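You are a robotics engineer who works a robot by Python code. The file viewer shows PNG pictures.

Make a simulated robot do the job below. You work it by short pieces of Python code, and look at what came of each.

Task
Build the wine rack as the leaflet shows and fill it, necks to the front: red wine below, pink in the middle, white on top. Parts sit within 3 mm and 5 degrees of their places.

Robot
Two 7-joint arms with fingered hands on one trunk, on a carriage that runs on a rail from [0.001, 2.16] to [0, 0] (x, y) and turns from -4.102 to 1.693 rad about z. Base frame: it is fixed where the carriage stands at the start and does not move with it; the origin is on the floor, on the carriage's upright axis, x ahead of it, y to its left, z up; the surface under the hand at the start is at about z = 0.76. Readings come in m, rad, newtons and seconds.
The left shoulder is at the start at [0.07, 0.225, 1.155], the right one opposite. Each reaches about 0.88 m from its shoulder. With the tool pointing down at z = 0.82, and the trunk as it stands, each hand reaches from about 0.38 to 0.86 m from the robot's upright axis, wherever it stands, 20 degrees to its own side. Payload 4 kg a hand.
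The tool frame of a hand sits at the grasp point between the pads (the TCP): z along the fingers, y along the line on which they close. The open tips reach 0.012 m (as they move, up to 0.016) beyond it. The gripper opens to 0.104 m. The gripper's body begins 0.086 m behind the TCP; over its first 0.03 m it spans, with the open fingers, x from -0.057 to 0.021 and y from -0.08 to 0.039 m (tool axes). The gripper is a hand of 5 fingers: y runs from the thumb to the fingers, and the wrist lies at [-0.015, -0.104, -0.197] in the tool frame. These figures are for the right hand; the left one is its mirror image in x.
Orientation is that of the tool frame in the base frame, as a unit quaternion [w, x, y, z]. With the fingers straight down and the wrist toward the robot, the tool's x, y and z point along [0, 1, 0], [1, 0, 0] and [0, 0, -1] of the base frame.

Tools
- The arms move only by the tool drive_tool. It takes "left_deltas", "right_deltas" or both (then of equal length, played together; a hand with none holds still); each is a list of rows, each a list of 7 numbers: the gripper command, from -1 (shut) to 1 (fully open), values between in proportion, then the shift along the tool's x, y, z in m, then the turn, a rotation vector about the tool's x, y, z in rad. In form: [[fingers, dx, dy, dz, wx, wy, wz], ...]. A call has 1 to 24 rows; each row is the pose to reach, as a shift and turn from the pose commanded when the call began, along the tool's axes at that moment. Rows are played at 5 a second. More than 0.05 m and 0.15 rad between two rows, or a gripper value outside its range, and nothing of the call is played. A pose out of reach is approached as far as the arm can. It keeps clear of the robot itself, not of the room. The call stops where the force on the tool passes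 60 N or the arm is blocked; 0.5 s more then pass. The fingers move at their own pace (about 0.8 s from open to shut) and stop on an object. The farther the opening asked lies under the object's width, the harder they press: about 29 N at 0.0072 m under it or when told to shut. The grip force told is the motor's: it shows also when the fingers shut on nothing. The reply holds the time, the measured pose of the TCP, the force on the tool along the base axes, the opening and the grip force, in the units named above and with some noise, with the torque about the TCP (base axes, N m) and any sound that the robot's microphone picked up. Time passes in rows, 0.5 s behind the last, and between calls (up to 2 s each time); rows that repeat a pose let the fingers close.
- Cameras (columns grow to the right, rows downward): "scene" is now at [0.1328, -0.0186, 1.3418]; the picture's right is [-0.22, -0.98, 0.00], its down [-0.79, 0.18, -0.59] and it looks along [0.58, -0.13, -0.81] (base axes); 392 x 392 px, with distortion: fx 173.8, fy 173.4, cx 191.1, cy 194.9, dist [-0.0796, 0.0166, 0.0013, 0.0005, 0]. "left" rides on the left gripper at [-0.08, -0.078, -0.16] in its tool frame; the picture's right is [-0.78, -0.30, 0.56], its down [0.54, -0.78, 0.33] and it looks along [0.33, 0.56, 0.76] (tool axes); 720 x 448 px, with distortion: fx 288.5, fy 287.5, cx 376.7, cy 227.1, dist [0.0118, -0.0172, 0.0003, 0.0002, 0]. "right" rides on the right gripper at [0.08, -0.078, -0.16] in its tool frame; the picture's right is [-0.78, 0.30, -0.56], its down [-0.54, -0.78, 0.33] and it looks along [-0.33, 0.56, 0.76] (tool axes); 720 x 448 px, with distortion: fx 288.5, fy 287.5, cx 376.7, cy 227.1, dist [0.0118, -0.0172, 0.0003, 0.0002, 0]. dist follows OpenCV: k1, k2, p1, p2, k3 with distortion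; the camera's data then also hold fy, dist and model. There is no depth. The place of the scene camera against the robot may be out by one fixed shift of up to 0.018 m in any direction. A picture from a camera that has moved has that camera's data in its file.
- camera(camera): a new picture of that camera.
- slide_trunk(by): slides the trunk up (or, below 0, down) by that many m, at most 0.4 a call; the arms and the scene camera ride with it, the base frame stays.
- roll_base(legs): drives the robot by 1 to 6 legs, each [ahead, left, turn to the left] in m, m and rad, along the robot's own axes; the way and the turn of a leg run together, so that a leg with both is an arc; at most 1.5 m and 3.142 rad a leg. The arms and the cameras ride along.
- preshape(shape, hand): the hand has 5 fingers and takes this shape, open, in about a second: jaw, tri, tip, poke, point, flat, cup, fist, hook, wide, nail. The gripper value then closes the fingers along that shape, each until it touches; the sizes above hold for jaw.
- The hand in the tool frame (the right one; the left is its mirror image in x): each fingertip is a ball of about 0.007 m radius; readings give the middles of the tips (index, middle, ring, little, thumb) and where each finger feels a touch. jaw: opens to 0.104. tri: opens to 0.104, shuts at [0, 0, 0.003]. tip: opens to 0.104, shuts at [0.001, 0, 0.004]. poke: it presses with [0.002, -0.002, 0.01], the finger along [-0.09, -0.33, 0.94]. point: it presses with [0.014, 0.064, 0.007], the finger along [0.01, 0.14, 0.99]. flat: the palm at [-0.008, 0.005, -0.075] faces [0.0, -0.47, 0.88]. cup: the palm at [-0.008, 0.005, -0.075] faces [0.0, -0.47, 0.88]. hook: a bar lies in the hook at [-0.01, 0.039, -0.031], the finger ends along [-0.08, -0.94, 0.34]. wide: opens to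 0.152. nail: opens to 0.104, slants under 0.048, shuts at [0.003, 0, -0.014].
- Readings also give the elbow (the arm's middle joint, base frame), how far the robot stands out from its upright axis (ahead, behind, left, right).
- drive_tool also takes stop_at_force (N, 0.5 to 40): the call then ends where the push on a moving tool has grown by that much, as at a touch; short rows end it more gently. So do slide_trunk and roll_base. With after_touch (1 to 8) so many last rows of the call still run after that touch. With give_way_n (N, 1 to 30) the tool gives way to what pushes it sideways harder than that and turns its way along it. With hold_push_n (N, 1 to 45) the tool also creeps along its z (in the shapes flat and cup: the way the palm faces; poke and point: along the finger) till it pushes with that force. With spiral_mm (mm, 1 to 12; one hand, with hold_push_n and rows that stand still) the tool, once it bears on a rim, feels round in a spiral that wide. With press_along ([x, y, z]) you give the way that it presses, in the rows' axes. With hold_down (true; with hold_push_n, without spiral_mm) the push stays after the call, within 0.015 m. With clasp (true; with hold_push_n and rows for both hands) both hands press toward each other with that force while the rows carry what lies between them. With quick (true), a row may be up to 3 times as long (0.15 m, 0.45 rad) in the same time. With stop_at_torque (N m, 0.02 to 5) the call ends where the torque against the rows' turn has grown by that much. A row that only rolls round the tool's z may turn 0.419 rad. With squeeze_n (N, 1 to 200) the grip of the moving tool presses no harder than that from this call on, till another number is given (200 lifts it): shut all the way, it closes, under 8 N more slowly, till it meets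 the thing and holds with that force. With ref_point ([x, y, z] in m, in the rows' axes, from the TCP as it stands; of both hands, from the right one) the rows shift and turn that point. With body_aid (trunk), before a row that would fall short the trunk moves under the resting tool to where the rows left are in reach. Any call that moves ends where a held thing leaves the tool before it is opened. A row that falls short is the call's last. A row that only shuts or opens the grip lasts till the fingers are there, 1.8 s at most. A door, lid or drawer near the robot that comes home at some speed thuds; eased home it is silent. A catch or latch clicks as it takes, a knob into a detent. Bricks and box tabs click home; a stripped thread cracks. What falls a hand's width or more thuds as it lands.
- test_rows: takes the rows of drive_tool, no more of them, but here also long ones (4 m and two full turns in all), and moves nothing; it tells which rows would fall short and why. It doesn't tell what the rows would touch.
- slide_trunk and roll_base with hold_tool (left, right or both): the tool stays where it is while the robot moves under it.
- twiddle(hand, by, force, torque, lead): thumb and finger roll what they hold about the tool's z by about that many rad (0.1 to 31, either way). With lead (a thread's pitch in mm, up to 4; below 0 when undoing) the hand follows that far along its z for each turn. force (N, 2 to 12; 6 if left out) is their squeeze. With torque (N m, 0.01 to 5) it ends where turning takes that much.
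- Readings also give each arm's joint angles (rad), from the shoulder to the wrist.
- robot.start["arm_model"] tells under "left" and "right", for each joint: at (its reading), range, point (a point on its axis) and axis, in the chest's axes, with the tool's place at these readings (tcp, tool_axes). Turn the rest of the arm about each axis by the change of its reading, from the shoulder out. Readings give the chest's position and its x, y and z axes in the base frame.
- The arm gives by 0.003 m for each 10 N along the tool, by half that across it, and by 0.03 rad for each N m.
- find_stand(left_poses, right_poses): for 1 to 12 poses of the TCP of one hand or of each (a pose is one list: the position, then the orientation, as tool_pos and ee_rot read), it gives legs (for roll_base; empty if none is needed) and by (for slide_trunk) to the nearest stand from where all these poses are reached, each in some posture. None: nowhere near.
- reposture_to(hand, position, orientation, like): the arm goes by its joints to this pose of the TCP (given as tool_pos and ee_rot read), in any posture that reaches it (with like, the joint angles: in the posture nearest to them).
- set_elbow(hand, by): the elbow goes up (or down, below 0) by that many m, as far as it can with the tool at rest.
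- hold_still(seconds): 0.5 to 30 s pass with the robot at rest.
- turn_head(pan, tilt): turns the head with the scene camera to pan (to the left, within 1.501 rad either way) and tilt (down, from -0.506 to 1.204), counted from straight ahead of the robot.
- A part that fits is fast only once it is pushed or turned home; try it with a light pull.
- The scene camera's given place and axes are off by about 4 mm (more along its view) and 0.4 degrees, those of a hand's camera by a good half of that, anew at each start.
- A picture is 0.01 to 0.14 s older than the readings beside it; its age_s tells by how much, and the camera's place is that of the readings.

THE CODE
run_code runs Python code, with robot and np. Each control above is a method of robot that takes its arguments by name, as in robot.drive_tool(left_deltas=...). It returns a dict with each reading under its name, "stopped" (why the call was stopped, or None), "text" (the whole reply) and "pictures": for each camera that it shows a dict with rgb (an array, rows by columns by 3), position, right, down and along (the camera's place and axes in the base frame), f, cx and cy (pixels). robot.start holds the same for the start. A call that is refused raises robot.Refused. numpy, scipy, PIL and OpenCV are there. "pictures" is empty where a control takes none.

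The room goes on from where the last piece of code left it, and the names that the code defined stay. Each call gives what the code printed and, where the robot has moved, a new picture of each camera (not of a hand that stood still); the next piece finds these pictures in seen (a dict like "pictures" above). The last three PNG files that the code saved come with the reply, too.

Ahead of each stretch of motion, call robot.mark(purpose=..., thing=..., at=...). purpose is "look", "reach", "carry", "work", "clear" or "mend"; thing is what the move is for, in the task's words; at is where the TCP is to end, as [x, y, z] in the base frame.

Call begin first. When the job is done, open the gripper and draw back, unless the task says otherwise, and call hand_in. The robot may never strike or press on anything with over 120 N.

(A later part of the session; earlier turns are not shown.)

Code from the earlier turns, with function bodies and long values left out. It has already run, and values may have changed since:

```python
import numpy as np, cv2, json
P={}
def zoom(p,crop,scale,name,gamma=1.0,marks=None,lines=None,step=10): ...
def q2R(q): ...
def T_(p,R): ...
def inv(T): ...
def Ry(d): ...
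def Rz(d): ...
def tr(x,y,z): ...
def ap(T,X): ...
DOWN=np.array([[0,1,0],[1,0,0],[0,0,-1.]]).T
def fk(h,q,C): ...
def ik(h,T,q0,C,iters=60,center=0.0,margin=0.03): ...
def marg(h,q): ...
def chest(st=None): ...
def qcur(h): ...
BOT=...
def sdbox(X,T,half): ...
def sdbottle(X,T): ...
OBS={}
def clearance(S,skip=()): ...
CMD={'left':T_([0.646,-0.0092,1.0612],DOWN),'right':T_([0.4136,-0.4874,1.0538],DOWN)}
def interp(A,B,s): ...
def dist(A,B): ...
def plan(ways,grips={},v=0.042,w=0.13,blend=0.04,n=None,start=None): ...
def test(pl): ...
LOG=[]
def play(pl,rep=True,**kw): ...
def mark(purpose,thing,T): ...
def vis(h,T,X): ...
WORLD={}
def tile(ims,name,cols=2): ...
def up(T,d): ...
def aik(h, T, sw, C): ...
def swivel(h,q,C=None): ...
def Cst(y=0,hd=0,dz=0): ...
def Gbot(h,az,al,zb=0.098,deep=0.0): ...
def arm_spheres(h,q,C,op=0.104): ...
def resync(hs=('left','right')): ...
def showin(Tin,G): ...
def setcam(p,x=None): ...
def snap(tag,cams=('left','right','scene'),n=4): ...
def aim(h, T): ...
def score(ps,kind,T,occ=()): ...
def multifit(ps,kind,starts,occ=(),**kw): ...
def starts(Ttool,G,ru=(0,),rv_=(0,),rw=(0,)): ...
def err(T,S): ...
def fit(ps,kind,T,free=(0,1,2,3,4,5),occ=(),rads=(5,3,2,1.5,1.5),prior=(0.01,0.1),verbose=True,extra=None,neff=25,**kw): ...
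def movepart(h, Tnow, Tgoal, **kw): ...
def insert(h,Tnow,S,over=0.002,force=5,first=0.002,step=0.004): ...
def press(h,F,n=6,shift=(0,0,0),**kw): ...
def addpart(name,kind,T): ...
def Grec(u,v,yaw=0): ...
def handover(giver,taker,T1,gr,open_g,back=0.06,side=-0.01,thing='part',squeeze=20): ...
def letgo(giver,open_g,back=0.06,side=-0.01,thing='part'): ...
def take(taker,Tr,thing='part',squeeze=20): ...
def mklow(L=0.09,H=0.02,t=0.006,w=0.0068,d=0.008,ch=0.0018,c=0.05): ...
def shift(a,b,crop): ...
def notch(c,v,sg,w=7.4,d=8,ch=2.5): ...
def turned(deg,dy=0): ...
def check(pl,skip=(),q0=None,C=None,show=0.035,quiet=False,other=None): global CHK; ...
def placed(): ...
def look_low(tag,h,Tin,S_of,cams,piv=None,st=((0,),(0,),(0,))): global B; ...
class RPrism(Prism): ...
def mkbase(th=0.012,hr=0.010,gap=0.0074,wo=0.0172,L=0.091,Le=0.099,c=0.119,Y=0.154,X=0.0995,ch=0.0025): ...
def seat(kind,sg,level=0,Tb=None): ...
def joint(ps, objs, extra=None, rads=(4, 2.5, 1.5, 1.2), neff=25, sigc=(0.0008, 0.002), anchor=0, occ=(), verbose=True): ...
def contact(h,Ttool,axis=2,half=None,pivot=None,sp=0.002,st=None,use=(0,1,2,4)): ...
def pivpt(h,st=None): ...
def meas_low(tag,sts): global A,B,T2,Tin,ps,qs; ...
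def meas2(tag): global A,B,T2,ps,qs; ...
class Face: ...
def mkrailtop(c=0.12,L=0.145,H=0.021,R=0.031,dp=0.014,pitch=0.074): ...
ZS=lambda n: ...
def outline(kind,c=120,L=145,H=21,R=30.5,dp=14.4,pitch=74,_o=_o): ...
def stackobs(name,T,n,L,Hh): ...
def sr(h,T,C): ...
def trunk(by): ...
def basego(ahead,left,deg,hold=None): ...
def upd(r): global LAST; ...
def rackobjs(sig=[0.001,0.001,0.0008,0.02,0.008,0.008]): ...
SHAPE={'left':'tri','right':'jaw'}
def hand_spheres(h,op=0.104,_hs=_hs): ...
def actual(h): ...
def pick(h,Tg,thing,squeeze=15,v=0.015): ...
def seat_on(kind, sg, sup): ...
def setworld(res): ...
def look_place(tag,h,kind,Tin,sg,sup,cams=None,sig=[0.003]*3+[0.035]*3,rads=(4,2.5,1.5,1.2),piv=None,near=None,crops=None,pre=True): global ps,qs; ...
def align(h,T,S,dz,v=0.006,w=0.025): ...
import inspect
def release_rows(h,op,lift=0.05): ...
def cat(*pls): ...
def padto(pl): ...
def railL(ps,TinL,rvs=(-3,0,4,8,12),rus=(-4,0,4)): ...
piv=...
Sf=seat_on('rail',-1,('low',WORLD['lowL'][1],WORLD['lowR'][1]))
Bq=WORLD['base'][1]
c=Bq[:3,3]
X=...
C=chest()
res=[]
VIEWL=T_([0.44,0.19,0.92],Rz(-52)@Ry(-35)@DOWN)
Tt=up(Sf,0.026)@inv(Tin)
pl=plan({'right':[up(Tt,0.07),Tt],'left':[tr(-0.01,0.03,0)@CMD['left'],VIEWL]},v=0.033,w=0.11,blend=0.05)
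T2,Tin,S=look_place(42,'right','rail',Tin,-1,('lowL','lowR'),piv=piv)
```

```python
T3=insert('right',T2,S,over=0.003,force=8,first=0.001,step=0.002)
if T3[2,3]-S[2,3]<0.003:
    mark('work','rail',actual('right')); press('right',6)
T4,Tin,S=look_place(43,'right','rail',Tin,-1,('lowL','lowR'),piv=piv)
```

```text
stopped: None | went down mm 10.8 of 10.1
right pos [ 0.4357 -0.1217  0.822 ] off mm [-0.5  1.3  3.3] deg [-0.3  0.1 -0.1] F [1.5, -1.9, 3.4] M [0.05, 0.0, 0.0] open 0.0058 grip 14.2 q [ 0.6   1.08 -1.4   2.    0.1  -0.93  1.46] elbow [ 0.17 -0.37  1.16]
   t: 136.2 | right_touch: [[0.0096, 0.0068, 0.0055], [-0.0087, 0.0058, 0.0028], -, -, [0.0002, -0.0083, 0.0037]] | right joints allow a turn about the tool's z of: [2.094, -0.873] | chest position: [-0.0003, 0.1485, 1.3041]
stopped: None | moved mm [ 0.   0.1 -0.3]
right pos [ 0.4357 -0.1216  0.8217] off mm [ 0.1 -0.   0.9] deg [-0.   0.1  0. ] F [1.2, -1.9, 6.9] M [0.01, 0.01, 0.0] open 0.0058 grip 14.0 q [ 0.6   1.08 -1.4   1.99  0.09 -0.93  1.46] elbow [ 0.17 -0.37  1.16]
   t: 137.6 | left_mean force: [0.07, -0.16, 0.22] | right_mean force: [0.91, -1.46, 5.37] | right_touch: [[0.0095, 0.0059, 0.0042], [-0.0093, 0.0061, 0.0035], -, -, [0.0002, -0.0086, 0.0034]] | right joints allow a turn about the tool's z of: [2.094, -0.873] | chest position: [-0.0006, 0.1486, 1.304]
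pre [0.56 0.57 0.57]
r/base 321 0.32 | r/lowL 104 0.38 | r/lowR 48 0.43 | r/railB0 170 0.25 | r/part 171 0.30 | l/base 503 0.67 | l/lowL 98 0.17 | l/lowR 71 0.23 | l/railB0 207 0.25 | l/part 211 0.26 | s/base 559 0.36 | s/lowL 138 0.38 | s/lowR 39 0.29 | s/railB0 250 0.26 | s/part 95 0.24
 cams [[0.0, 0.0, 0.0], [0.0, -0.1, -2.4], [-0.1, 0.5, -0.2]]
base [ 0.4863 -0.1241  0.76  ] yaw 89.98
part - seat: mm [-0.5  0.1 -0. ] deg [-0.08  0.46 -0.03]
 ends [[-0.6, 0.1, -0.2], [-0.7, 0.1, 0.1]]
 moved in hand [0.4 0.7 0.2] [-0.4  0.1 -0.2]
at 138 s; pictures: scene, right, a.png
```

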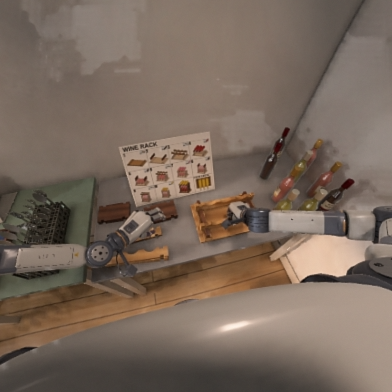

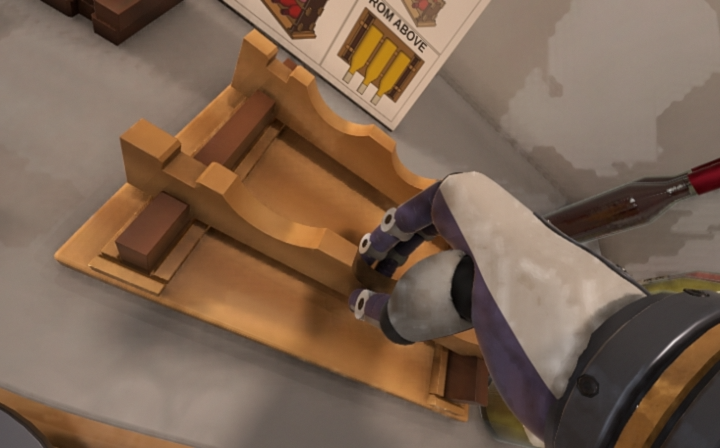

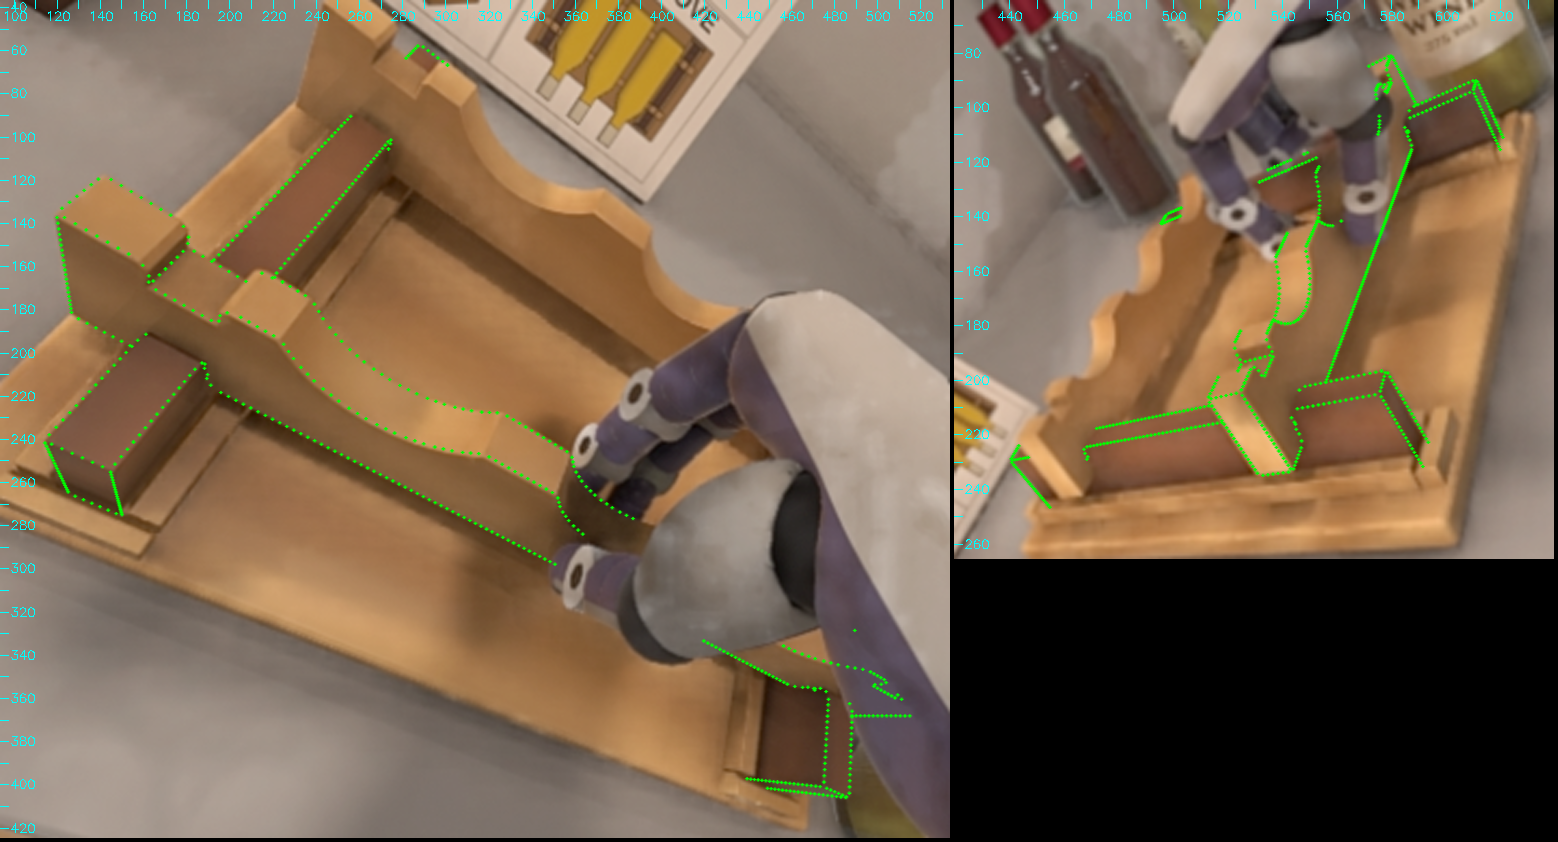

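```python
addpart('railF0','rail',interp(T4,S,0.5))
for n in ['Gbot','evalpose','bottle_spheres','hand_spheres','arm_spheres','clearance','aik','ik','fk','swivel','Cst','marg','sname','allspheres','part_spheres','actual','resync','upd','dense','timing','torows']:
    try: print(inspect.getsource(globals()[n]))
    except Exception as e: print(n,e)
print(BOT); print({k:(v[0],) for k,v in OBS.items()}); print(OBS['w1'],OBS['wally'],OBS['wallx'],OBS['leaf'],OBS['leafback'])
print(robot.start['arm_model']['right'])
```

```text
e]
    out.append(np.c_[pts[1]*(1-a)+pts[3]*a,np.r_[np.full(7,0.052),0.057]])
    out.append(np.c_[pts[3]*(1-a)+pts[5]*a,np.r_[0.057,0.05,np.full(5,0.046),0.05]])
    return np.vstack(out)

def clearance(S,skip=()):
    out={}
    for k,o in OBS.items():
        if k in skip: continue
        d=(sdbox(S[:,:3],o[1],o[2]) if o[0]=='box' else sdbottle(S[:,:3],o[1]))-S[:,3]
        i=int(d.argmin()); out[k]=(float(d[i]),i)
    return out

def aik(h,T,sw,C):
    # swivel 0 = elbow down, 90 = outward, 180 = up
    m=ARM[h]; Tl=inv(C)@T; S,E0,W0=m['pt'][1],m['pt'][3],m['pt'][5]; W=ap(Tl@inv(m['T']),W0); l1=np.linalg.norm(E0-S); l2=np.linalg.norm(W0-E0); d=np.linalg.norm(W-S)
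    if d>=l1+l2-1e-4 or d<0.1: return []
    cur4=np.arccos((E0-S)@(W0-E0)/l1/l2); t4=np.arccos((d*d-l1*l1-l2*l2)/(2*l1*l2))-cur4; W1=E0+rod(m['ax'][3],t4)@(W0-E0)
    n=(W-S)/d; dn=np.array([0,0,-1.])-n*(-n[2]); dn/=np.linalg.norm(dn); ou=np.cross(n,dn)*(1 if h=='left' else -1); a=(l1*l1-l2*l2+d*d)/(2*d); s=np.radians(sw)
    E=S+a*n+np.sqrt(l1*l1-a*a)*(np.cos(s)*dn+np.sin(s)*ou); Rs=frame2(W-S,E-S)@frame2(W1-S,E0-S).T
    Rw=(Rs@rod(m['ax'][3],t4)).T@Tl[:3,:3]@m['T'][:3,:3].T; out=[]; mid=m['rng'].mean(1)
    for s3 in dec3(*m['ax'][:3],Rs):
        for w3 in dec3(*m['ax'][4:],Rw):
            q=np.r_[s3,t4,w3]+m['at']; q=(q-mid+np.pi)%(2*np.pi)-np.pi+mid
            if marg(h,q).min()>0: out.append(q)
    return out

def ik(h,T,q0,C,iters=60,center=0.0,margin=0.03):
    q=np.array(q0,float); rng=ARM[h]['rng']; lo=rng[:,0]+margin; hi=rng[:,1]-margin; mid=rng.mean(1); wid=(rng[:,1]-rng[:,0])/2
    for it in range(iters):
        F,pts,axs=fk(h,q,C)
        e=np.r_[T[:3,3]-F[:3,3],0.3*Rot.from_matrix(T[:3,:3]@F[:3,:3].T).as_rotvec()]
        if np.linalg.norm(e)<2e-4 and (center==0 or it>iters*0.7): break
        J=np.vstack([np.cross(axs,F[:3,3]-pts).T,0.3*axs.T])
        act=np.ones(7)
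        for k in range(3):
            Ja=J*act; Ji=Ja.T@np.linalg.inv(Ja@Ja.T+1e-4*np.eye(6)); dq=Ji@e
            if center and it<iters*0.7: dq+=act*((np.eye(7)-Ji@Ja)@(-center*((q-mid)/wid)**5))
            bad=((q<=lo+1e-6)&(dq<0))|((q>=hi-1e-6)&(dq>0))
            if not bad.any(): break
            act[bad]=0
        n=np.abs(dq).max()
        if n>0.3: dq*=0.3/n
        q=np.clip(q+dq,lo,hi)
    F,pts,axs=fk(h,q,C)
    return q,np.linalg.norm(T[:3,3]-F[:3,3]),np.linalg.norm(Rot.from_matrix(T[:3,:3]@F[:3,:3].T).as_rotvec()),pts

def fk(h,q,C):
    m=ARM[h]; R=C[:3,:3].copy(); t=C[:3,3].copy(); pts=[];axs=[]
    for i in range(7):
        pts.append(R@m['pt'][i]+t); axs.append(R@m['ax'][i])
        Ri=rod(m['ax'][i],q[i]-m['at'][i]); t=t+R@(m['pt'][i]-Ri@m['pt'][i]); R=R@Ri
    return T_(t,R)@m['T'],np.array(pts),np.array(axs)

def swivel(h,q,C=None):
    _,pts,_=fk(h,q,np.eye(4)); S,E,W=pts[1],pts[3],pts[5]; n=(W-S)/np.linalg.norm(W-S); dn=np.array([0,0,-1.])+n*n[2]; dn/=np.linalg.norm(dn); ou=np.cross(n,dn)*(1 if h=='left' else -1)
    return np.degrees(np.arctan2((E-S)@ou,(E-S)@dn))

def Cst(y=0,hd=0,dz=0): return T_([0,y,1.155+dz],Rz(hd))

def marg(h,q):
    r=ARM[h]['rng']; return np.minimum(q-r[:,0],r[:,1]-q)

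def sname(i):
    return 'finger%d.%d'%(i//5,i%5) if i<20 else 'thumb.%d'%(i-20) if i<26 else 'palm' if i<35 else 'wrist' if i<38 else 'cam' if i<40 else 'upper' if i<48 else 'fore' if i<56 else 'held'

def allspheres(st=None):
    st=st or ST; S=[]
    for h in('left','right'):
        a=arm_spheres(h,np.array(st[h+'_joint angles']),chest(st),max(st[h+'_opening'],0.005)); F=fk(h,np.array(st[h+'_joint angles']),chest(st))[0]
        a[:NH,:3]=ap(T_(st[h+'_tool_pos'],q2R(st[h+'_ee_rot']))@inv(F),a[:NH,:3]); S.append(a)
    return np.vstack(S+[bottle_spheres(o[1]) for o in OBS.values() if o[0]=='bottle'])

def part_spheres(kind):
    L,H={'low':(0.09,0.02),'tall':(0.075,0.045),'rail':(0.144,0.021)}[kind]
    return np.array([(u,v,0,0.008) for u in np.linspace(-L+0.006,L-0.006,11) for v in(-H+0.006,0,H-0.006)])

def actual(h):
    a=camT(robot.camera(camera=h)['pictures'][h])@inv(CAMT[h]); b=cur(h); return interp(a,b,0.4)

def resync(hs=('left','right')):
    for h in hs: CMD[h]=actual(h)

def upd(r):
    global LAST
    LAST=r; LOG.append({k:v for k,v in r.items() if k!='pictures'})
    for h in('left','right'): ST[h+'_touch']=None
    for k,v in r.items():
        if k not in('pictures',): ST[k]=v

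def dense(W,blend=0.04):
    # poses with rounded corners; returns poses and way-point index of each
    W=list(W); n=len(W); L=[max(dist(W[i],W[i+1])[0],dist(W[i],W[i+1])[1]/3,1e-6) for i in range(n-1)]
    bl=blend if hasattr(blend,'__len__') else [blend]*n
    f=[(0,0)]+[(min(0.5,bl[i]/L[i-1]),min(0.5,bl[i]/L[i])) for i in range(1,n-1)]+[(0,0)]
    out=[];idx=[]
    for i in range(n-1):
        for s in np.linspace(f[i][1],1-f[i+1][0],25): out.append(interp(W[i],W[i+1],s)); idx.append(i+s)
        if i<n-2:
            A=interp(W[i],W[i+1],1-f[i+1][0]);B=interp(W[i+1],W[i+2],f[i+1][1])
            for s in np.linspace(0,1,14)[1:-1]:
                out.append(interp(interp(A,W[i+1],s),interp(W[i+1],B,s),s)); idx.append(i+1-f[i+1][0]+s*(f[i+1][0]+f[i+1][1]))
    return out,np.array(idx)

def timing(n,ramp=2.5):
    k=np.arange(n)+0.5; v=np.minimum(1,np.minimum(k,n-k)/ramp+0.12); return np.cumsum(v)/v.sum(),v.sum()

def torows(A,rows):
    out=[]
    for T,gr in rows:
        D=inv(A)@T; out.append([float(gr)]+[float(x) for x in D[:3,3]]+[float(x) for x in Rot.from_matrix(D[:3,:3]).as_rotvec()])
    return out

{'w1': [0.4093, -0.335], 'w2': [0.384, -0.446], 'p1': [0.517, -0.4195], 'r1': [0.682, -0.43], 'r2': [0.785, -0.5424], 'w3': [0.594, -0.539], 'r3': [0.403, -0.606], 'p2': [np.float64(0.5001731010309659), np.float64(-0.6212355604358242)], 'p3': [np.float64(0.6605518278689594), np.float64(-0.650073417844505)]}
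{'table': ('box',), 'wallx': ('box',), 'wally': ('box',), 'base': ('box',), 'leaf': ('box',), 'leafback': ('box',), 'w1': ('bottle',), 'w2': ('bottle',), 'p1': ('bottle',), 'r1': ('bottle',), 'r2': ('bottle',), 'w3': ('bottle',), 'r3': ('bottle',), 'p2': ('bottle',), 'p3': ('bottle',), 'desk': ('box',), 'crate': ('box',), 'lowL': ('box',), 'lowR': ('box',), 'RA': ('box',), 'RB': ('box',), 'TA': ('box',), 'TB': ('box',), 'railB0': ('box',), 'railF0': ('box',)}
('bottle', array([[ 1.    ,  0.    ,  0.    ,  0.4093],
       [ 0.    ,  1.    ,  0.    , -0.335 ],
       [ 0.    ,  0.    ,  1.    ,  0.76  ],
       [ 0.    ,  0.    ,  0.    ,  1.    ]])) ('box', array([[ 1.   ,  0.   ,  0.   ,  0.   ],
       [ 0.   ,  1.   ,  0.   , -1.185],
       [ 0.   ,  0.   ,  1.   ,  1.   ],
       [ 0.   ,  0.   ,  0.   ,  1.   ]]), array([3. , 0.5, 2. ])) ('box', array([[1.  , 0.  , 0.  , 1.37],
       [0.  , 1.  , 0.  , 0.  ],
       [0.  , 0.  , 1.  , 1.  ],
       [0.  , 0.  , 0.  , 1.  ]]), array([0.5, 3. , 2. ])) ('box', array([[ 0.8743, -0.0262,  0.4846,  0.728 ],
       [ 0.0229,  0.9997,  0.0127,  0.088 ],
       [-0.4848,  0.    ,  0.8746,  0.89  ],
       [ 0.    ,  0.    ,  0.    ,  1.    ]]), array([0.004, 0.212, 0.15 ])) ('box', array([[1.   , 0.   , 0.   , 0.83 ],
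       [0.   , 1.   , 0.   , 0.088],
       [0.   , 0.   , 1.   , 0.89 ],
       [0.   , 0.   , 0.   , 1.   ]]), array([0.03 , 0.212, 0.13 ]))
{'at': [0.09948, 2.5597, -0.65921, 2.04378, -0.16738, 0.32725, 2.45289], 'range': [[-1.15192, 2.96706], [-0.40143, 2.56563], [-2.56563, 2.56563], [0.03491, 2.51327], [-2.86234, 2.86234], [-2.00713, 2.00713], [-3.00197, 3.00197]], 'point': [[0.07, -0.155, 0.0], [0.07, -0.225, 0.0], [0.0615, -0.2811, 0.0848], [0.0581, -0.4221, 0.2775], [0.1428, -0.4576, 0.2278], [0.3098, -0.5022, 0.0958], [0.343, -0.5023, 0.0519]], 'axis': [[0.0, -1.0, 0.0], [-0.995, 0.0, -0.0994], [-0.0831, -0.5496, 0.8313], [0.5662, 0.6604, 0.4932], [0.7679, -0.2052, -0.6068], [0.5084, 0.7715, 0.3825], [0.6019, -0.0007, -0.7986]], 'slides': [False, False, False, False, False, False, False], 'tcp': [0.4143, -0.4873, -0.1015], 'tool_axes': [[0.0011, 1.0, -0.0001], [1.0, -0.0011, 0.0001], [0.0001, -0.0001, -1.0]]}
at 138 s; pictures: none, as the robot has not moved
```

```python
tile([zoom(P['right43'],(300,0,470,135),6,None),zoom(P['left39'],(520,200,720,420),4,None)],'a.png')
tile([zoom(P['right40'],(220,0,720,240),3,None)],'b.png',cols=1)
```

```text
at 138 s; pictures: a.png, b.png
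```

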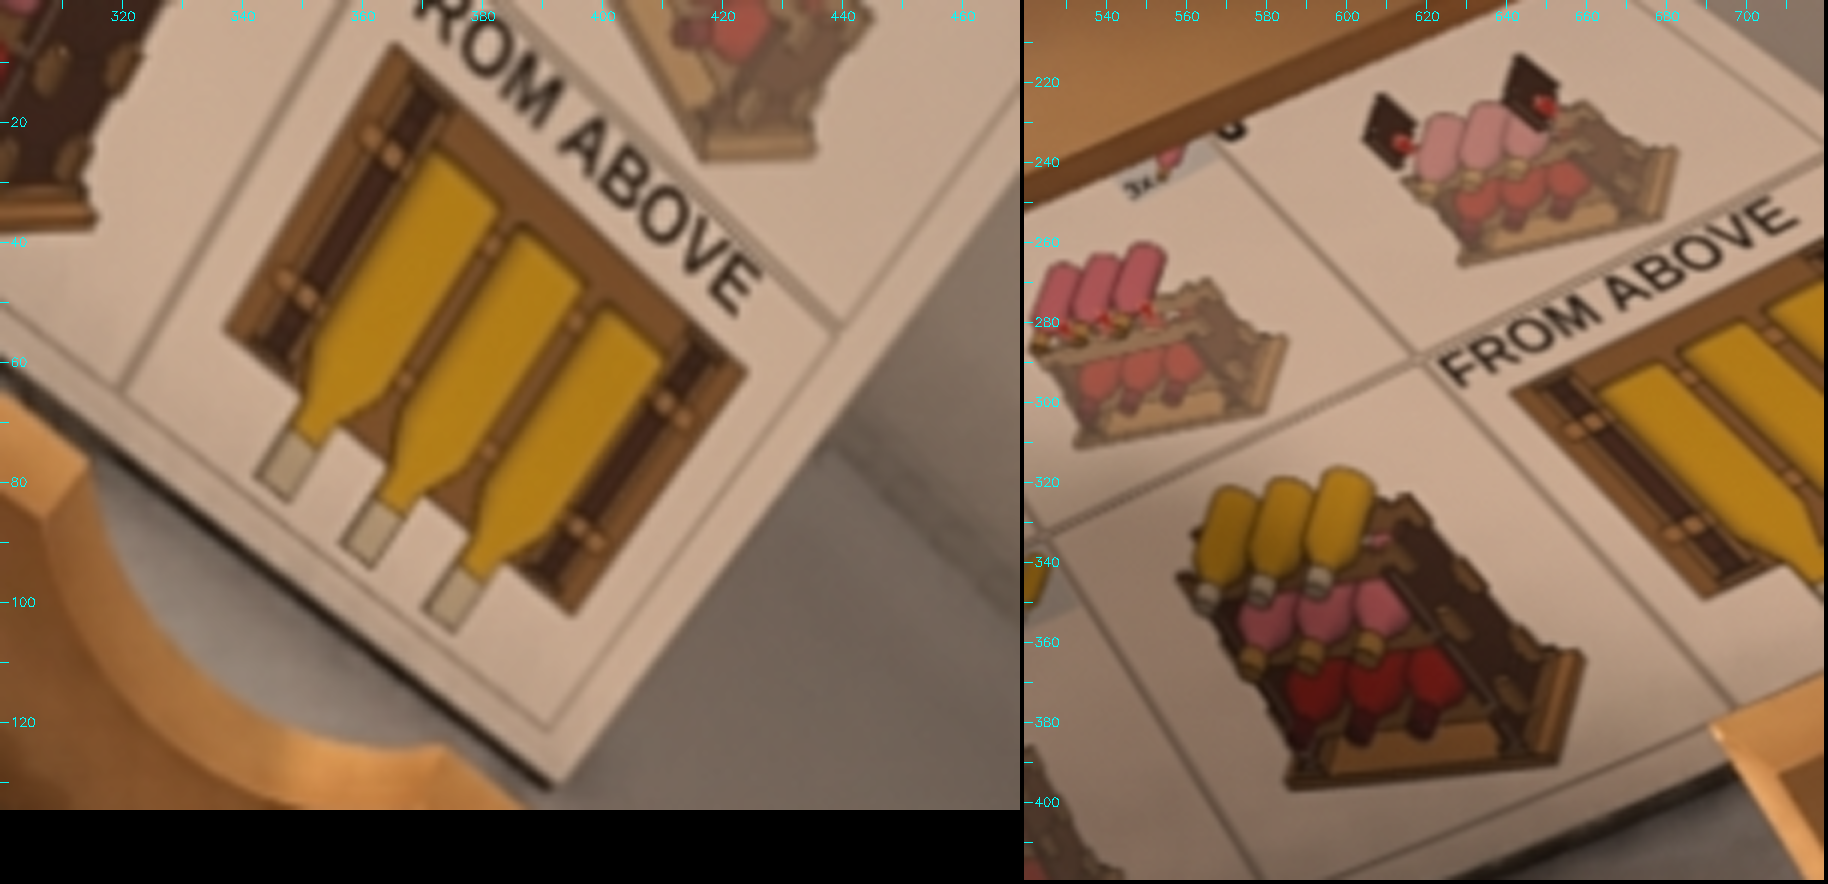

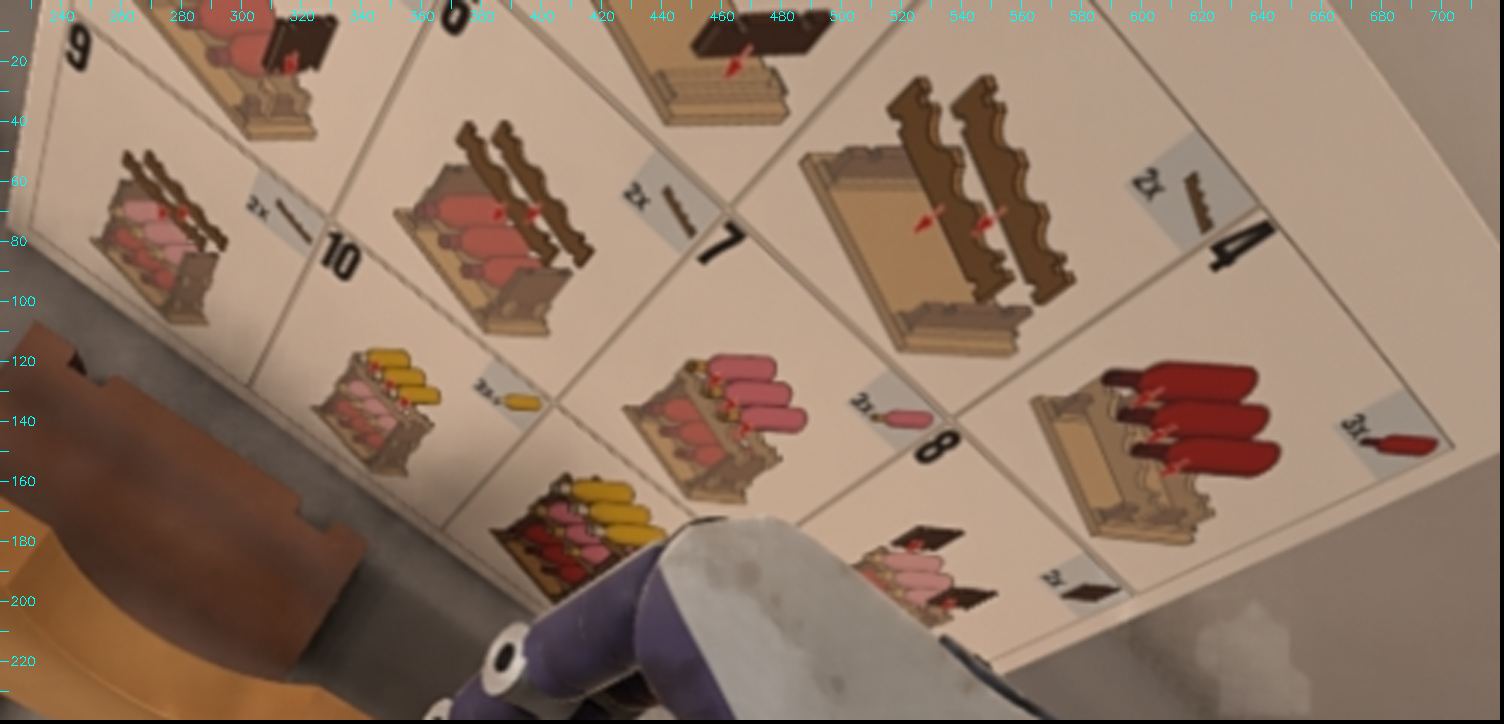

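```python
SHAPE['right']='jaw'
print(np.round(hand_spheres('right',0.06)*1e3).astype(int).tolist())
for al in(15,25,35,45):
    for deep in(0,0.008,0.016):
        G=Gbot('right',0,al,0.095,deep); S_=hand_spheres('right',0.06); d=sdbottle(ap(G,S_[:,:3]),np.eye(4))-S_[:,3]
        print(al,deep,'idx',(d[0:5]*1e3).round(),'mid',(d[5:10]*1e3).round(),'ring',(d[10:15]*1e3).round(),'lit',(d[15:17]*1e3).round(),'th',(d[20:26]*1e3).round(),'palm',round(d[26:].min()*1e3))
SHAPE['right']='tri'
```

```text
[[6, 37, 4, 8], [6, 45, -17, 9], [7, 48, -38, 10], [7, 42, -59, 11], [8, 30, -80, 12], [-11, 37, 4, 8], [-11, 45, -17, 9], [-11, 48, -38, 10], [-11, 42, -59, 11], [-12, 30, -80, 12], [-28, 37, 0, 8], [-29, 45, -20, 9], [-30, 48, -40, 10], [-30, 42, -60, 11], [-31, 30, -80, 12], [-43, 37, -17, 8], [-44, 45, -33, 9], [-46, 48, -48, 10], [-47, 42, -64, 11], [-48, 30, -80, 12], [0, -37, 2, 8], [0, -38, -15, 10], [0, -37, -33, 11], [0, -33, -50, 14], [0, -27, -68, 17], [0, -18, -85, 18], [2, 15, -90, 20], [2, -12, -105, 20], [2, -35, -120, 20], [-18, 15, -90, 20], [-18, -12, -105, 20], [-18, -35, -120, 20], [-38, 15, -90, 20], [-38, -12, -105, 20], [-38, -35, -120, 20], [-15, -58, -136, 34], [-15, -78, -162, 40], [-15, -104, -197, 48], [83, -82, -167, 23], [45, -80, -165, 14]]
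15 0 idx [-0.  8. 19. 28. 39.] mid [-0. 10. 22. 32. 44.] ring [ 0. 13. 26. 37. 48.] lit [ 9. 23.] th [-0.  1.  8. 15. 23. 36.] palm 38
15 0.008 idx [ 2.  7. 15. 22. 32.] mid [ 1.  8. 17. 26. 36.] ring [-0. 10. 21. 30. 41.] lit [ 4. 18.] th [ 1. -1.  3.  8. 16. 28.] palm 30
15 0.016 idx [ 5.  6. 11. 16. 24.] mid [ 3.  6. 13. 20. 29.] ring [ 1.  7. 16. 24. 34.] lit [ 1. 14.] th [ 4. -2. -1.  2.  9. 21.] palm 22
25 0 idx [ 0.  8. 17. 24. 33.] mid [-0. 10. 22. 31. 41.] ring [ 1. 15. 28. 38. 49.] lit [12. 27.] th [-0.  0.  6. 12. 20. 31.] palm 32
25 0.008 idx [ 2.  6. 13. 18. 26.] mid [ 0.  8. 17. 24. 34.] ring [-0. 11. 23. 31. 41.] lit [ 7. 22.] th [ 1. -2.  2.  6. 12. 23.] palm 24
25 0.016 idx [ 6.  6. 10. 13. 19.] mid [ 2.  6. 13. 18. 26.] ring [-0.  8. 18. 25. 34.] lit [ 3. 17.] th [ 4. -2. -2.  0.  5. 16.] palm 16
35 0 idx [ 0.  7. 15. 20. 26.] mid [-0. 11. 21. 28. 36.] ring [ 3. 17. 29. 38. 47.] lit [16. 30.] th [-0. -0.  5.  9. 14. 24.] palm 24
35 0.008 idx [ 2.  6. 11. 14. 19.] mid [-0.  8. 16. 22. 29.] ring [ 0. 13. 23. 31. 39.] lit [11. 24.] th [ 1. -2.  1.  3.  7. 16.] palm 16
35 0.016 idx [ 6.  7.  9.  9. 12.] mid [ 2.  6. 12. 16. 22.] ring [-0.  9. 18. 25. 32.] lit [ 6. 19.] th [ 3. -2. -2. -2.  0.  9.] palm 9
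45 0 idx [ 0.  7. 12. 14. 19.] mid [-0. 10. 19. 24. 29.] ring [ 4. 18. 28. 35. 42.] lit [19. 32.] th [-0. -1.  3.  5.  8. 16.] palm 16
45 0.008 idx [ 2.  6. 10.  9. 12.] mid [-0.  8. 15. 18. 22.] ring [ 1. 13. 23. 29. 35.] lit [13. 26.] th [ 1. -2. -1. -1.  1.  8.] palm 9
45 0.016 idx [6. 7. 8. 5. 6.] mid [ 1.  6. 11. 13. 15.] ring [-0. 10. 18. 22. 27.] lit [ 8. 20.] th [ 3. -2. -3. -5. -6.  1.] palm 2
at 138 s; pictures: none, as the robot has not moved
```

```python
def stT(r,h): return T_(r[h+'_tool_pos'],q2R(r[h+'_ee_rot']))
segs=[]
L=[r for r in LOG if 'left_joint angles' in r and 'right_joint angles' in r]
for a,b in zip(L[:-1],L[1:]):
    for h in('left','right'):
        d=dist(stT(a,h),stT(b,h))
        if (d[0]>0.12 or d[1]>0.5) and np.linalg.norm(np.array(a['chest position'])-b['chest position'])<0.01:
            segs.append((h,a,b))
print(len(segs))
def simseg(h,a,b,center,n=14):
    q=np.array(a[h+'_joint angles']); C=chest(a); Ta=fk(h,q,C)[0]; Tb=fk(h,np.array(b[h+'_joint angles']),C)[0]
    for s in np.linspace(0,1,n+1)[1:]: q=ik(h,interp(Ta,Tb,s),q,C,iters=12,center=center)[0]
    return swivel(h,q)
for h,a,b in segs:
    print(h,a['t'],b['t'],np.round(dist(stT(a,h),stT(b,h)),2),'sw %.0f -> %.0f'%(swivel(h,np.array(a[h+'_joint angles'])),swivel(h,np.array(b[h+'_joint angles']))),[round(simseg(h,a,b,c)) for c in(0,0.005,0.01,0.02)])
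```

```text
22
right 6.4 9.6 [0.17 0.53] sw 149 -> 73 [132, 129, 126, 122]
left 14.0 16.1 [0.21 0.75] sw 55 -> 73 [55, 60, 64, 71]
right 14.0 16.1 [0.23 0.26] sw 7 -> 13 [12, 14, 15, 19]
right 19.4 22.6 [0.4  1.23] sw 13 -> -2 [-7, -7, -6, -6]
left 30.7 34.8 [0.16 1.93] sw 88 -> 76 [68, 67, 67, 66]
right 30.7 34.8 [0.44 1.29] sw -0 -> 22 [12, 12, 13, 14]
left 41.8 46.1 [0.26 1.89] sw 76 -> 104 [108, 105, 103, 100]
right 47.8 51.3 [0.42 1.24] sw 21 -> 3 [5, 6, 6, 6]
right 57.1 61.9 [0.27 0.53] sw 7 -> 7 [7, 7, 8, 8]
left 61.9 65.8 [0.34 1.86] sw 96 -> 74 [75, 74, 73, 71]
left 80.2 81.8 [0.24 0.38] sw 75 -> 75 [75, 73, 71, 69]
right 80.2 81.8 [0.19 0.38] sw 7 -> 7 [7, 7, 7, 8]
left 82.8 86.2 [0.48 1.39] sw 75 -> 97 [96, 95, 94, 92]
right 87.2 91.0 [0.2 1.6] sw 7 -> 73 [-16, -16, -16, -16]
left 95.8 98.7 [0.3  1.19] sw 96 -> 66 [64, 62, 60, 57]
left 105.0 107.7 [0.11 1.25] sw 63 -> 94 [94, 92, 90, 87]
right 105.0 107.7 [0.24 0.47] sw 73 -> 90 [91, 91, 90, 90]
left 113.0 117.0 [0.2  0.73] sw 94 -> 102 [102, 100, 99, 97]
right 113.0 117.0 [0.29 0.46] sw 90 -> 72 [73, 73, 74, 74]
left 120.5 124.2 [0.33 1.16] sw 103 -> 73 [69, 66, 63, 57]
left 129.9 132.8 [0.09 1.  ] sw 69 -> 108 [108, 103, 100, 95]
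right 129.9 132.8 [0.25 0.5 ] sw 72 -> 95 [95, 94, 94, 94]
at 138 s; pictures: none, as the robot has not moved
```

```python
src=inspect.getsource(check).replace('center=0.02','center=0'); exec(src)
RSL=np.array([[0,0,-1.],[0,-1,0],[-1,0,0]]).T
RSL=np.array([[0,0,-1.],[0,-1.,0],[-1.,0,0]]).T
def rackc(level=0):
    F,B=WORLD['railF%d'%level][1],WORLD['railB%d'%level][1]; c=(F[:3,3]+B[:3,3])/2; u=-(F[:3,0]+B[:3,0]); u[2]=0; u/=np.linalg.norm(u)
    return T_(c,np.array([np.cross(u,[0,0,1.]),u,[0,0,1.]]).T)
def slot(level,j,nominal=True):
    Rc=up(rackc(0),0.1*level) if nominal else rackc(level)
    return Rc@T_([0.073,0.074*j,0.021-0.0144+0.030],RSL)
print(np.round(slot(0,-1),4))
SHAPE['right']='jaw'
def qsol(h,T,sw,C,minm=0.12):
    return [q for q in aik(h,T,sw,C) if marg(h,q).min()>minm]
import time
t0=time.time()
for (y,hd,dz) in[(0.147,0,0.15),(0.0,0,0.15),(0,20,0.15),(0,20,0.0),(0.1,20,0),(0,0,0)]:
    C=Cst(y,hd,dz); print('stand',y,hd,dz)
    for lev,j in((0,-1),(0,1),(2,-1),(2,1)):
        o=[]
        for roll in(30,45):
            T=slot(lev,j)@Gbot('right',roll,30,0.095,0.007); ok=[]
            for sw in range(-30,166,15):
                for q in qsol('right',T,sw,C):
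                    cl=min(v[0] for v in clearance(arm_spheres('right',q,C,0.07)[35:],('table',)).values())
                    if cl>0.02: ok.append((sw,round(q[6],1)))
            o.append((roll,[a for a in ok]))
        print('  ',lev,j,[(r,(k[0],k[-1]) if k else None) for r,k in o])
print(time.time()-t0)
SHAPE['right']='tri'
```

```text
[[ 0.     -0.0024 -1.      0.5579]
 [ 0.     -1.      0.0024 -0.1983]
 [-1.      0.      0.      0.8561]
 [ 0.      0.      0.      1.    ]]
stand 0.147 0 0.15
   0 -1 [(30, ((-15, np.float64(-2.4)), (120, np.float64(2.6)))), (45, ((-15, np.float64(-2.4)), (120, np.float64(2.8))))]
   0 1 [(30, ((-15, np.float64(-2.0)), (120, np.float64(0.1)))), (45, ((-15, np.float64(-1.9)), (120, np.float64(-0.0))))]
   2 -1 [(30, ((45, np.float64(-1.4)), (135, np.float64(2.3)))), (45, ((60, np.float64(-1.2)), (135, np.float64(2.6))))]
   2 1 [(30, ((45, np.float64(-0.9)), (120, np.float64(-0.2)))), (45, ((75, np.float64(-0.6)), (120, np.float64(-0.2))))]
stand 0.0 0 0.15
   0 -1 [(30, ((-15, np.float64(-2.0)), (120, np.float64(0.0)))), (45, ((-15, np.float64(-1.9)), (120, np.float64(-0.0))))]
   0 1 [(30, ((-15, np.float64(-1.6)), (120, np.float64(-2.8)))), (45, ((-15, np.float64(-1.5)), (120, np.float64(0.1))))]
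   2 -1 [(30, ((45, np.float64(-0.9)), (120, np.float64(-0.3)))), (45, ((75, np.float64(-0.6)), (120, np.float64(-0.2))))]
   2 1 [(30, ((60, np.float64(-0.5)), (135, np.float64(0.2)))), (45, ((75, np.float64(-0.4)), (150, np.float64(0.1))))]
stand 0 20 0.15
   0 -1 [(30, ((0, np.float64(-1.9)), (120, np.float64(0.1)))), (45, ((-15, np.float64(-2.0)), (120, np.float64(0.1))))]
   0 1 [(30, ((-15, np.float64(-1.6)), (120, np.float64(-2.6)))), (45, ((-15, np.float64(-1.5)), (120, np.float64(-2.8))))]
   2 -1 [(30, None), (45, None)]
   2 1 [(30, None), (45, ((90, np.float64(-0.0)), (120, np.float64(0.2))))]
stand 0 20 0.0
   0 -1 [(30, None), (45, None)]
   0 1 [(30, ((90, np.float64(-0.0)), (120, np.float64(-2.8)))), (45, ((90, np.float64(-0.0)), (120, np.float64(0.2))))]
   2 -1 [(30, None), (45, None)]
   2 1 [(30, ((75, np.float64(-0.1)), (120, np.float64(-0.1)))), (45, ((90, np.float64(-0.1)), (135, np.float64(-0.2))))]
stand 0.1 20 0
   0 -1 [(30, ((30, np.float64(-1.6)), (165, np.float64(1.1)))), (45, None)]
   0 1 [(30, None), (45, None)]
   2 -1 [(30, ((60, np.float64(-1.0)), (120, np.float64(2.0)))), (45, None)]
   2 1 [(30, None), (45, None)]
stand 0 0 0
   0 -1 [(30, ((30, np.float64(-1.2)), (120, np.float64(-0.1)))), (45, ((60, np.float64(-0.8)), (120, np.float64(-0.1))))]
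   0 1 [(30, ((30, np.float64(-0.9)), (135, np.float64(-2.8)))), (45, ((90, np.float64(-0.2)), (135, np.float64(0.1))))]
   2 -1 [(30, ((60, np.float64(-0.7)), (120, np.float64(2.5)))), (45, ((90, np.float64(-0.5)), (135, np.float64(2.6))))]
   2 1 [(30, ((75, np.float64(-0.3)), (150, np.float64(2.7)))), (45, ((90, np.float64(-0.3)), (165, np.float64(2.6))))]
3.4757754802703857
at 138 s; pictures: none, as the robot has not moved
```

```python
SHAPE['right']='jaw'
def Tbot(k): return OBS[k][1]
def fastclear(S,keys):
    return min(float(((sdbox(S[:,:3],OBS[k][1],OBS[k][2]) if OBS[k][0]=='box' else sdbottle(S[:,:3],OBS[k][1]))-S[:,3]).min()) for k in keys)
def handok(k,az,al,gone,op=0.085,zb=0.095,deep=0.007):
    keys=[n for n in OBS if n not in gone and n!=k and (n in BOT or n in('wallx','wally','railF0','railB0','lowR','leaf','leafback'))]
    T=Tbot(k)@Gbot('right',az,al,zb,deep); hs=hand_spheres('right',op)
    S=np.vstack([np.c_[ap(up(T,d),hs[:,:3]),hs[:,3]] for d in(0,0.025,0.05,0.075,0.1,0.13)])
    return fastclear(S,keys),T,keys
for k,gone in(('r1',()),('r2',('r1',)),('r3',()),('p1',('r1','r2','r3')),('p2',('r1','r2','r3','p1')),('p3',('r1','r2','r3','p1','p2')),('p3',('r1','r2','r3','p1')),('w1',('r1','r2','r3','p1','p2','p3')),('w2',('r1','r2','r3','p1','p2','p3','w1')),('w3',('r1','r2','r3','p1','p2','p3','w1','w2'))):
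    print(k,gone)
    for al in(20,30,40):
        print('  al',al,[(az,round(handok(k,az,al,gone)[0]*1e3)) for az in range(-100,61,10) if handok(k,az,al,gone)[0]>0.004])
SHAPE['right']='tri'
```

```text
r1 ()
  al 20 [(-100, 5), (-90, 36), (-80, 60), (-70, 52), (-60, 52), (-50, 46), (-40, 41), (-30, 28), (-20, 21), (-10, 17)]
  al 30 [(-100, 7), (-90, 36), (-80, 59), (-70, 54), (-60, 50), (-50, 45), (-40, 40), (-30, 32), (-20, 26), (-10, 18)]
  al 40 [(-100, 10), (-90, 36), (-80, 59), (-70, 54), (-60, 50), (-50, 45), (-40, 40), (-30, 34), (-20, 29), (-10, 23), (0, 11)]
r2 ('r1',)
  al 20 [(-60, 30), (-50, 34), (-40, 39), (-30, 45), (-20, 52), (-10, 28), (0, 9)]
  al 30 [(-60, 30), (-50, 34), (-40, 39), (-30, 45), (-20, 52), (-10, 45), (0, 22)]
  al 40 [(-60, 23), (-50, 34), (-40, 39), (-30, 45), (-20, 52), (-10, 46), (0, 38), (10, 13)]
r3 ()
  al 20 [(-30, 4), (-20, 21), (-10, 17), (0, 15), (10, 7)]
  al 30 [(-20, 20), (-10, 17), (0, 15), (10, 6)]
  al 40 [(-20, 19), (-10, 17), (0, 15), (10, 6)]
p1 ('r1', 'r2', 'r3')
  al 20 [(-100, 28), (-90, 20), (-80, 15), (-70, 11)]
  al 30 [(-100, 27), (-90, 20), (-80, 14), (-70, 10)]
  al 40 [(-100, 27), (-90, 19), (-80, 14), (-70, 10), (-60, 4)]
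p2 ('r1', 'r2', 'r3', 'p1')
  al 20 [(-80, 14), (-70, 27), (-60, 20), (-50, 7)]
  al 30 [(-80, 6), (-70, 26), (-60, 20), (-50, 14)]
  al 40 [(-80, 7), (-70, 17), (-60, 19), (-50, 14)]
p3 ('r1', 'r2', 'r3', 'p1', 'p2')
  al 20 [(-100, 8)]
  al 30 [(-100, 7)]
  al 40 [(-100, 6)]
p3 ('r1', 'r2', 'r3', 'p1')
  al 20 [(-100, 8)]
  al 30 [(-100, 7)]
  al 40 [(-100, 6)]
w1 ('r1', 'r2', 'r3', 'p1', 'p2', 'p3')
  al 20 [(-70, 13), (-60, 21), (-50, 22), (-40, 21), (-30, 19), (-20, 19), (-10, 17), (0, 17), (10, 11)]
  al 30 [(-100, 12), (-90, 14), (-80, 22), (-70, 29), (-60, 29), (-50, 27), (-40, 24), (-30, 21), (-20, 20), (-10, 16), (0, 17), (10, 11)]
  al 40 [(-100, 27), (-90, 33), (-80, 38), (-70, 39), (-60, 35), (-50, 31), (-40, 26), (-30, 23), (-20, 19), (-10, 16), (0, 17), (10, 11)]
w2 ('r1', 'r2', 'r3', 'p1', 'p2', 'p3', 'w1')
  al 20 [(-100, 23), (-90, 26), (-80, 18), (-70, 20), (-60, 33), (-50, 57), (-40, 77), (-30, 101), (-20, 126), (-10, 127), (0, 127), (10, 128), (20, 132), (30, 138), (40, 142), (50, 118), (60, 85)]
  al 30 [(-100, 57), (-90, 53), (-80, 46), (-70, 46), (-60, 56), (-50, 73), (-40, 94), (-30, 114), (-20, 127), (-10, 127), (0, 127), (10, 128), (20, 132), (30, 138), (40, 142), (50, 127), (60, 95)]
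  al 40 [(-100, 79), (-90, 73), (-80, 74), (-70, 73), (-60, 78), (-50, 89), (-40, 105), (-30, 124), (-20, 128), (-10, 127), (0, 127), (10, 129), (20, 132), (30, 138), (40, 142), (50, 140), (60, 110)]
w3 ('r1', 'r2', 'r3', 'p1', 'p2', 'p3', 'w1', 'w2')
  al 20 [(-100, 93), (-90, 124), (-80, 111), (-70, 80), (-60, 56), (-50, 46), (-40, 52), (-30, 71), (-20, 82), (-10, 84), (0, 82), (10, 74), (20, 67), (30, 61), (40, 56), (50, 25)]
  al 30 [(-100, 95), (-90, 124), (-80, 117), (-70, 107), (-60, 88), (-50, 78), (-40, 81), (-30, 89), (-20, 87), (-10, 84), (0, 82), (10, 73), (20, 66), (30, 60), (40, 54), (50, 34)]
  al 40 [(-100, 98), (-90, 124), (-80, 116), (-70, 108), (-60, 102), (-50, 96), (-40, 92), (-30, 89), (-20, 86), (-10, 84), (0, 82), (10, 73), (20, 65), (30, 60), (40, 54), (50, 48), (60, 17)]
at 138 s; pictures: none, as the robot has not moved
```

```python
SHAPE['right']='jaw'
def armok(k,az,al,gone,C,sws=range(-30,136,15),br=-1,dzs=(0,0.12,0.26),minm=0.15,minc=0.02,zb=0.095):
    keys=[n for n in OBS if n not in gone and n!=k and (n in BOT or n in('table','wallx','wally','railF0','railB0','lowR','leaf','leafback','crate'))]
    T=Tbot(k)@Gbot('right',az,al,zb,0.007); out=[]
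    for sw in sws:
        ok=True
        for d in dzs:
            qs=[q for q in qsol('right',up(T,d),sw,C,minm) if abs(q[2])<2.3 and (br is None or q[5]*br>0)]
            if not qs or fastclear(arm_spheres('right',qs[0],C,0.08)[40:],keys)<minc: ok=False;break
            if d==0: q0=qs[0]
        if ok: out.append((sw,q0))
    return out
t0=time.time()
for (y,hd,dz) in[(0.147,0,0.15),(0.05,0,0.15),(0.0,0,0.15),(0.0,0,0.08),(0,12,0.15),(0,12,0.08),(0,20,0.08),(0,20,0.15)]:
    C=Cst(y,hd,dz); print('stand',y,hd,dz)
    for k,gone,azs in(('r1',(),(-70,-55,-40,-25)),('r2',('r1',),(-50,-35,-20,-10)),('r3',(),(-20,-10,0))):
        o=[]
        for al in(30,40):
            for az in azs:
                r=armok(k,az,al,gone,C,br=None)
                if r: o.append('al%d az%d sw%d..%d'%(al,az,r[0][0],r[-1][0]))
        print('  ',k,o)
print(time.time()-t0)
SHAPE['right']='tri'
```

```text
stand 0.147 0 0.15
   r1 ['al30 az-25 sw-30..60', 'al40 az-25 sw-30..120']
   r2 []
   r3 ['al30 az-20 sw-30..135', 'al30 az-10 sw-30..135', 'al30 az0 sw-30..135', 'al40 az-20 sw-30..90', 'al40 az-10 sw-30..90', 'al40 az0 sw-30..90']
stand 0.05 0 0.15
   r1 ['al30 az-25 sw-30..120', 'al40 az-40 sw-30..120', 'al40 az-25 sw-30..120']
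   r2 []
   r3 ['al30 az-20 sw-30..135', 'al30 az-10 sw-30..135', 'al30 az0 sw-30..135', 'al40 az-20 sw-30..135', 'al40 az-10 sw-30..90', 'al40 az0 sw-30..90']
stand 0.0 0 0.15
   r1 ['al30 az-40 sw-15..120', 'al30 az-25 sw-15..120', 'al40 az-40 sw-30..120', 'al40 az-25 sw-15..120']
   r2 []
   r3 ['al30 az-20 sw-15..135', 'al30 az-10 sw-30..135', 'al30 az0 sw-30..135', 'al40 az-20 sw-30..135', 'al40 az-10 sw-30..75', 'al40 az0 sw-30..90']
stand 0.0 0 0.08
   r1 ['al30 az-40 sw-15..120', 'al30 az-25 sw-15..120', 'al40 az-40 sw-30..120', 'al40 az-25 sw-15..120']
   r2 []
   r3 ['al30 az-20 sw-15..60', 'al30 az-10 sw-30..135', 'al30 az0 sw-30..135', 'al40 az-20 sw-15..75', 'al40 az-10 sw-30..75', 'al40 az0 sw-30..75']
stand 0 12 0.15
   r1 ['al30 az-40 sw-30..15', 'al30 az-25 sw-30..0', 'al40 az-55 sw-30..-15', 'al40 az-40 sw-30..0', 'al40 az-25 sw-30..0']
   r2 []
   r3 ['al30 az-20 sw-30..135', 'al30 az-10 sw-30..60', 'al30 az0 sw-30..60', 'al40 az-20 sw-30..75', 'al40 az-10 sw-30..60', 'al40 az0 sw-30..60']
stand 0 12 0.08
   r1 ['al30 az-55 sw-30..0', 'al30 az-40 sw-30..0', 'al30 az-25 sw-30..120', 'al40 az-55 sw-30..-15', 'al40 az-40 sw-30..0', 'al40 az-25 sw-30..105']
   r2 []
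   r3 ['al30 az-20 sw-30..75', 'al30 az-10 sw-30..60', 'al30 az0 sw-30..60', 'al40 az-20 sw-30..75', 'al40 az-10 sw-30..60', 'al40 az0 sw-30..60']
stand 0 20 0.08
   r1 ['al30 az-70 sw-30..-30', 'al30 az-55 sw-30..0', 'al30 az-40 sw-30..120', 'al30 az-25 sw-30..0', 'al40 az-70 sw-30..-30', 'al40 az-55 sw-30..-15', 'al40 az-40 sw-30..0', 'al40 az-25 sw-30..0']
   r2 ['al30 az-35 sw-30..-15', 'al30 az-20 sw-30..-30', 'al40 az-35 sw-30..105', 'al40 az-20 sw-30..-30']
   r3 ['al30 az-20 sw-30..60', 'al30 az-10 sw-30..60', 'al30 az0 sw-30..45', 'al40 az-20 sw-15..60', 'al40 az-10 sw-15..45', 'al40 az0 sw-15..45']
stand 0 20 0.15
   r1 ['al30 az-55 sw-30..0', 'al30 az-40 sw-30..15', 'al30 az-25 sw-30..120', 'al40 az-55 sw-30..-15', 'al40 az-40 sw-30..0', 'al40 az-25 sw-30..120']
   r2 []
   r3 ['al30 az-20 sw-30..60', 'al30 az-10 sw-30..60', 'al30 az0 sw-30..60', 'al40 az-20 sw-30..60', 'al40 az-10 sw-30..60', 'al40 az0 sw-30..60']
11.648144006729126
at 138 s; pictures: none, as the robot has not moved
```

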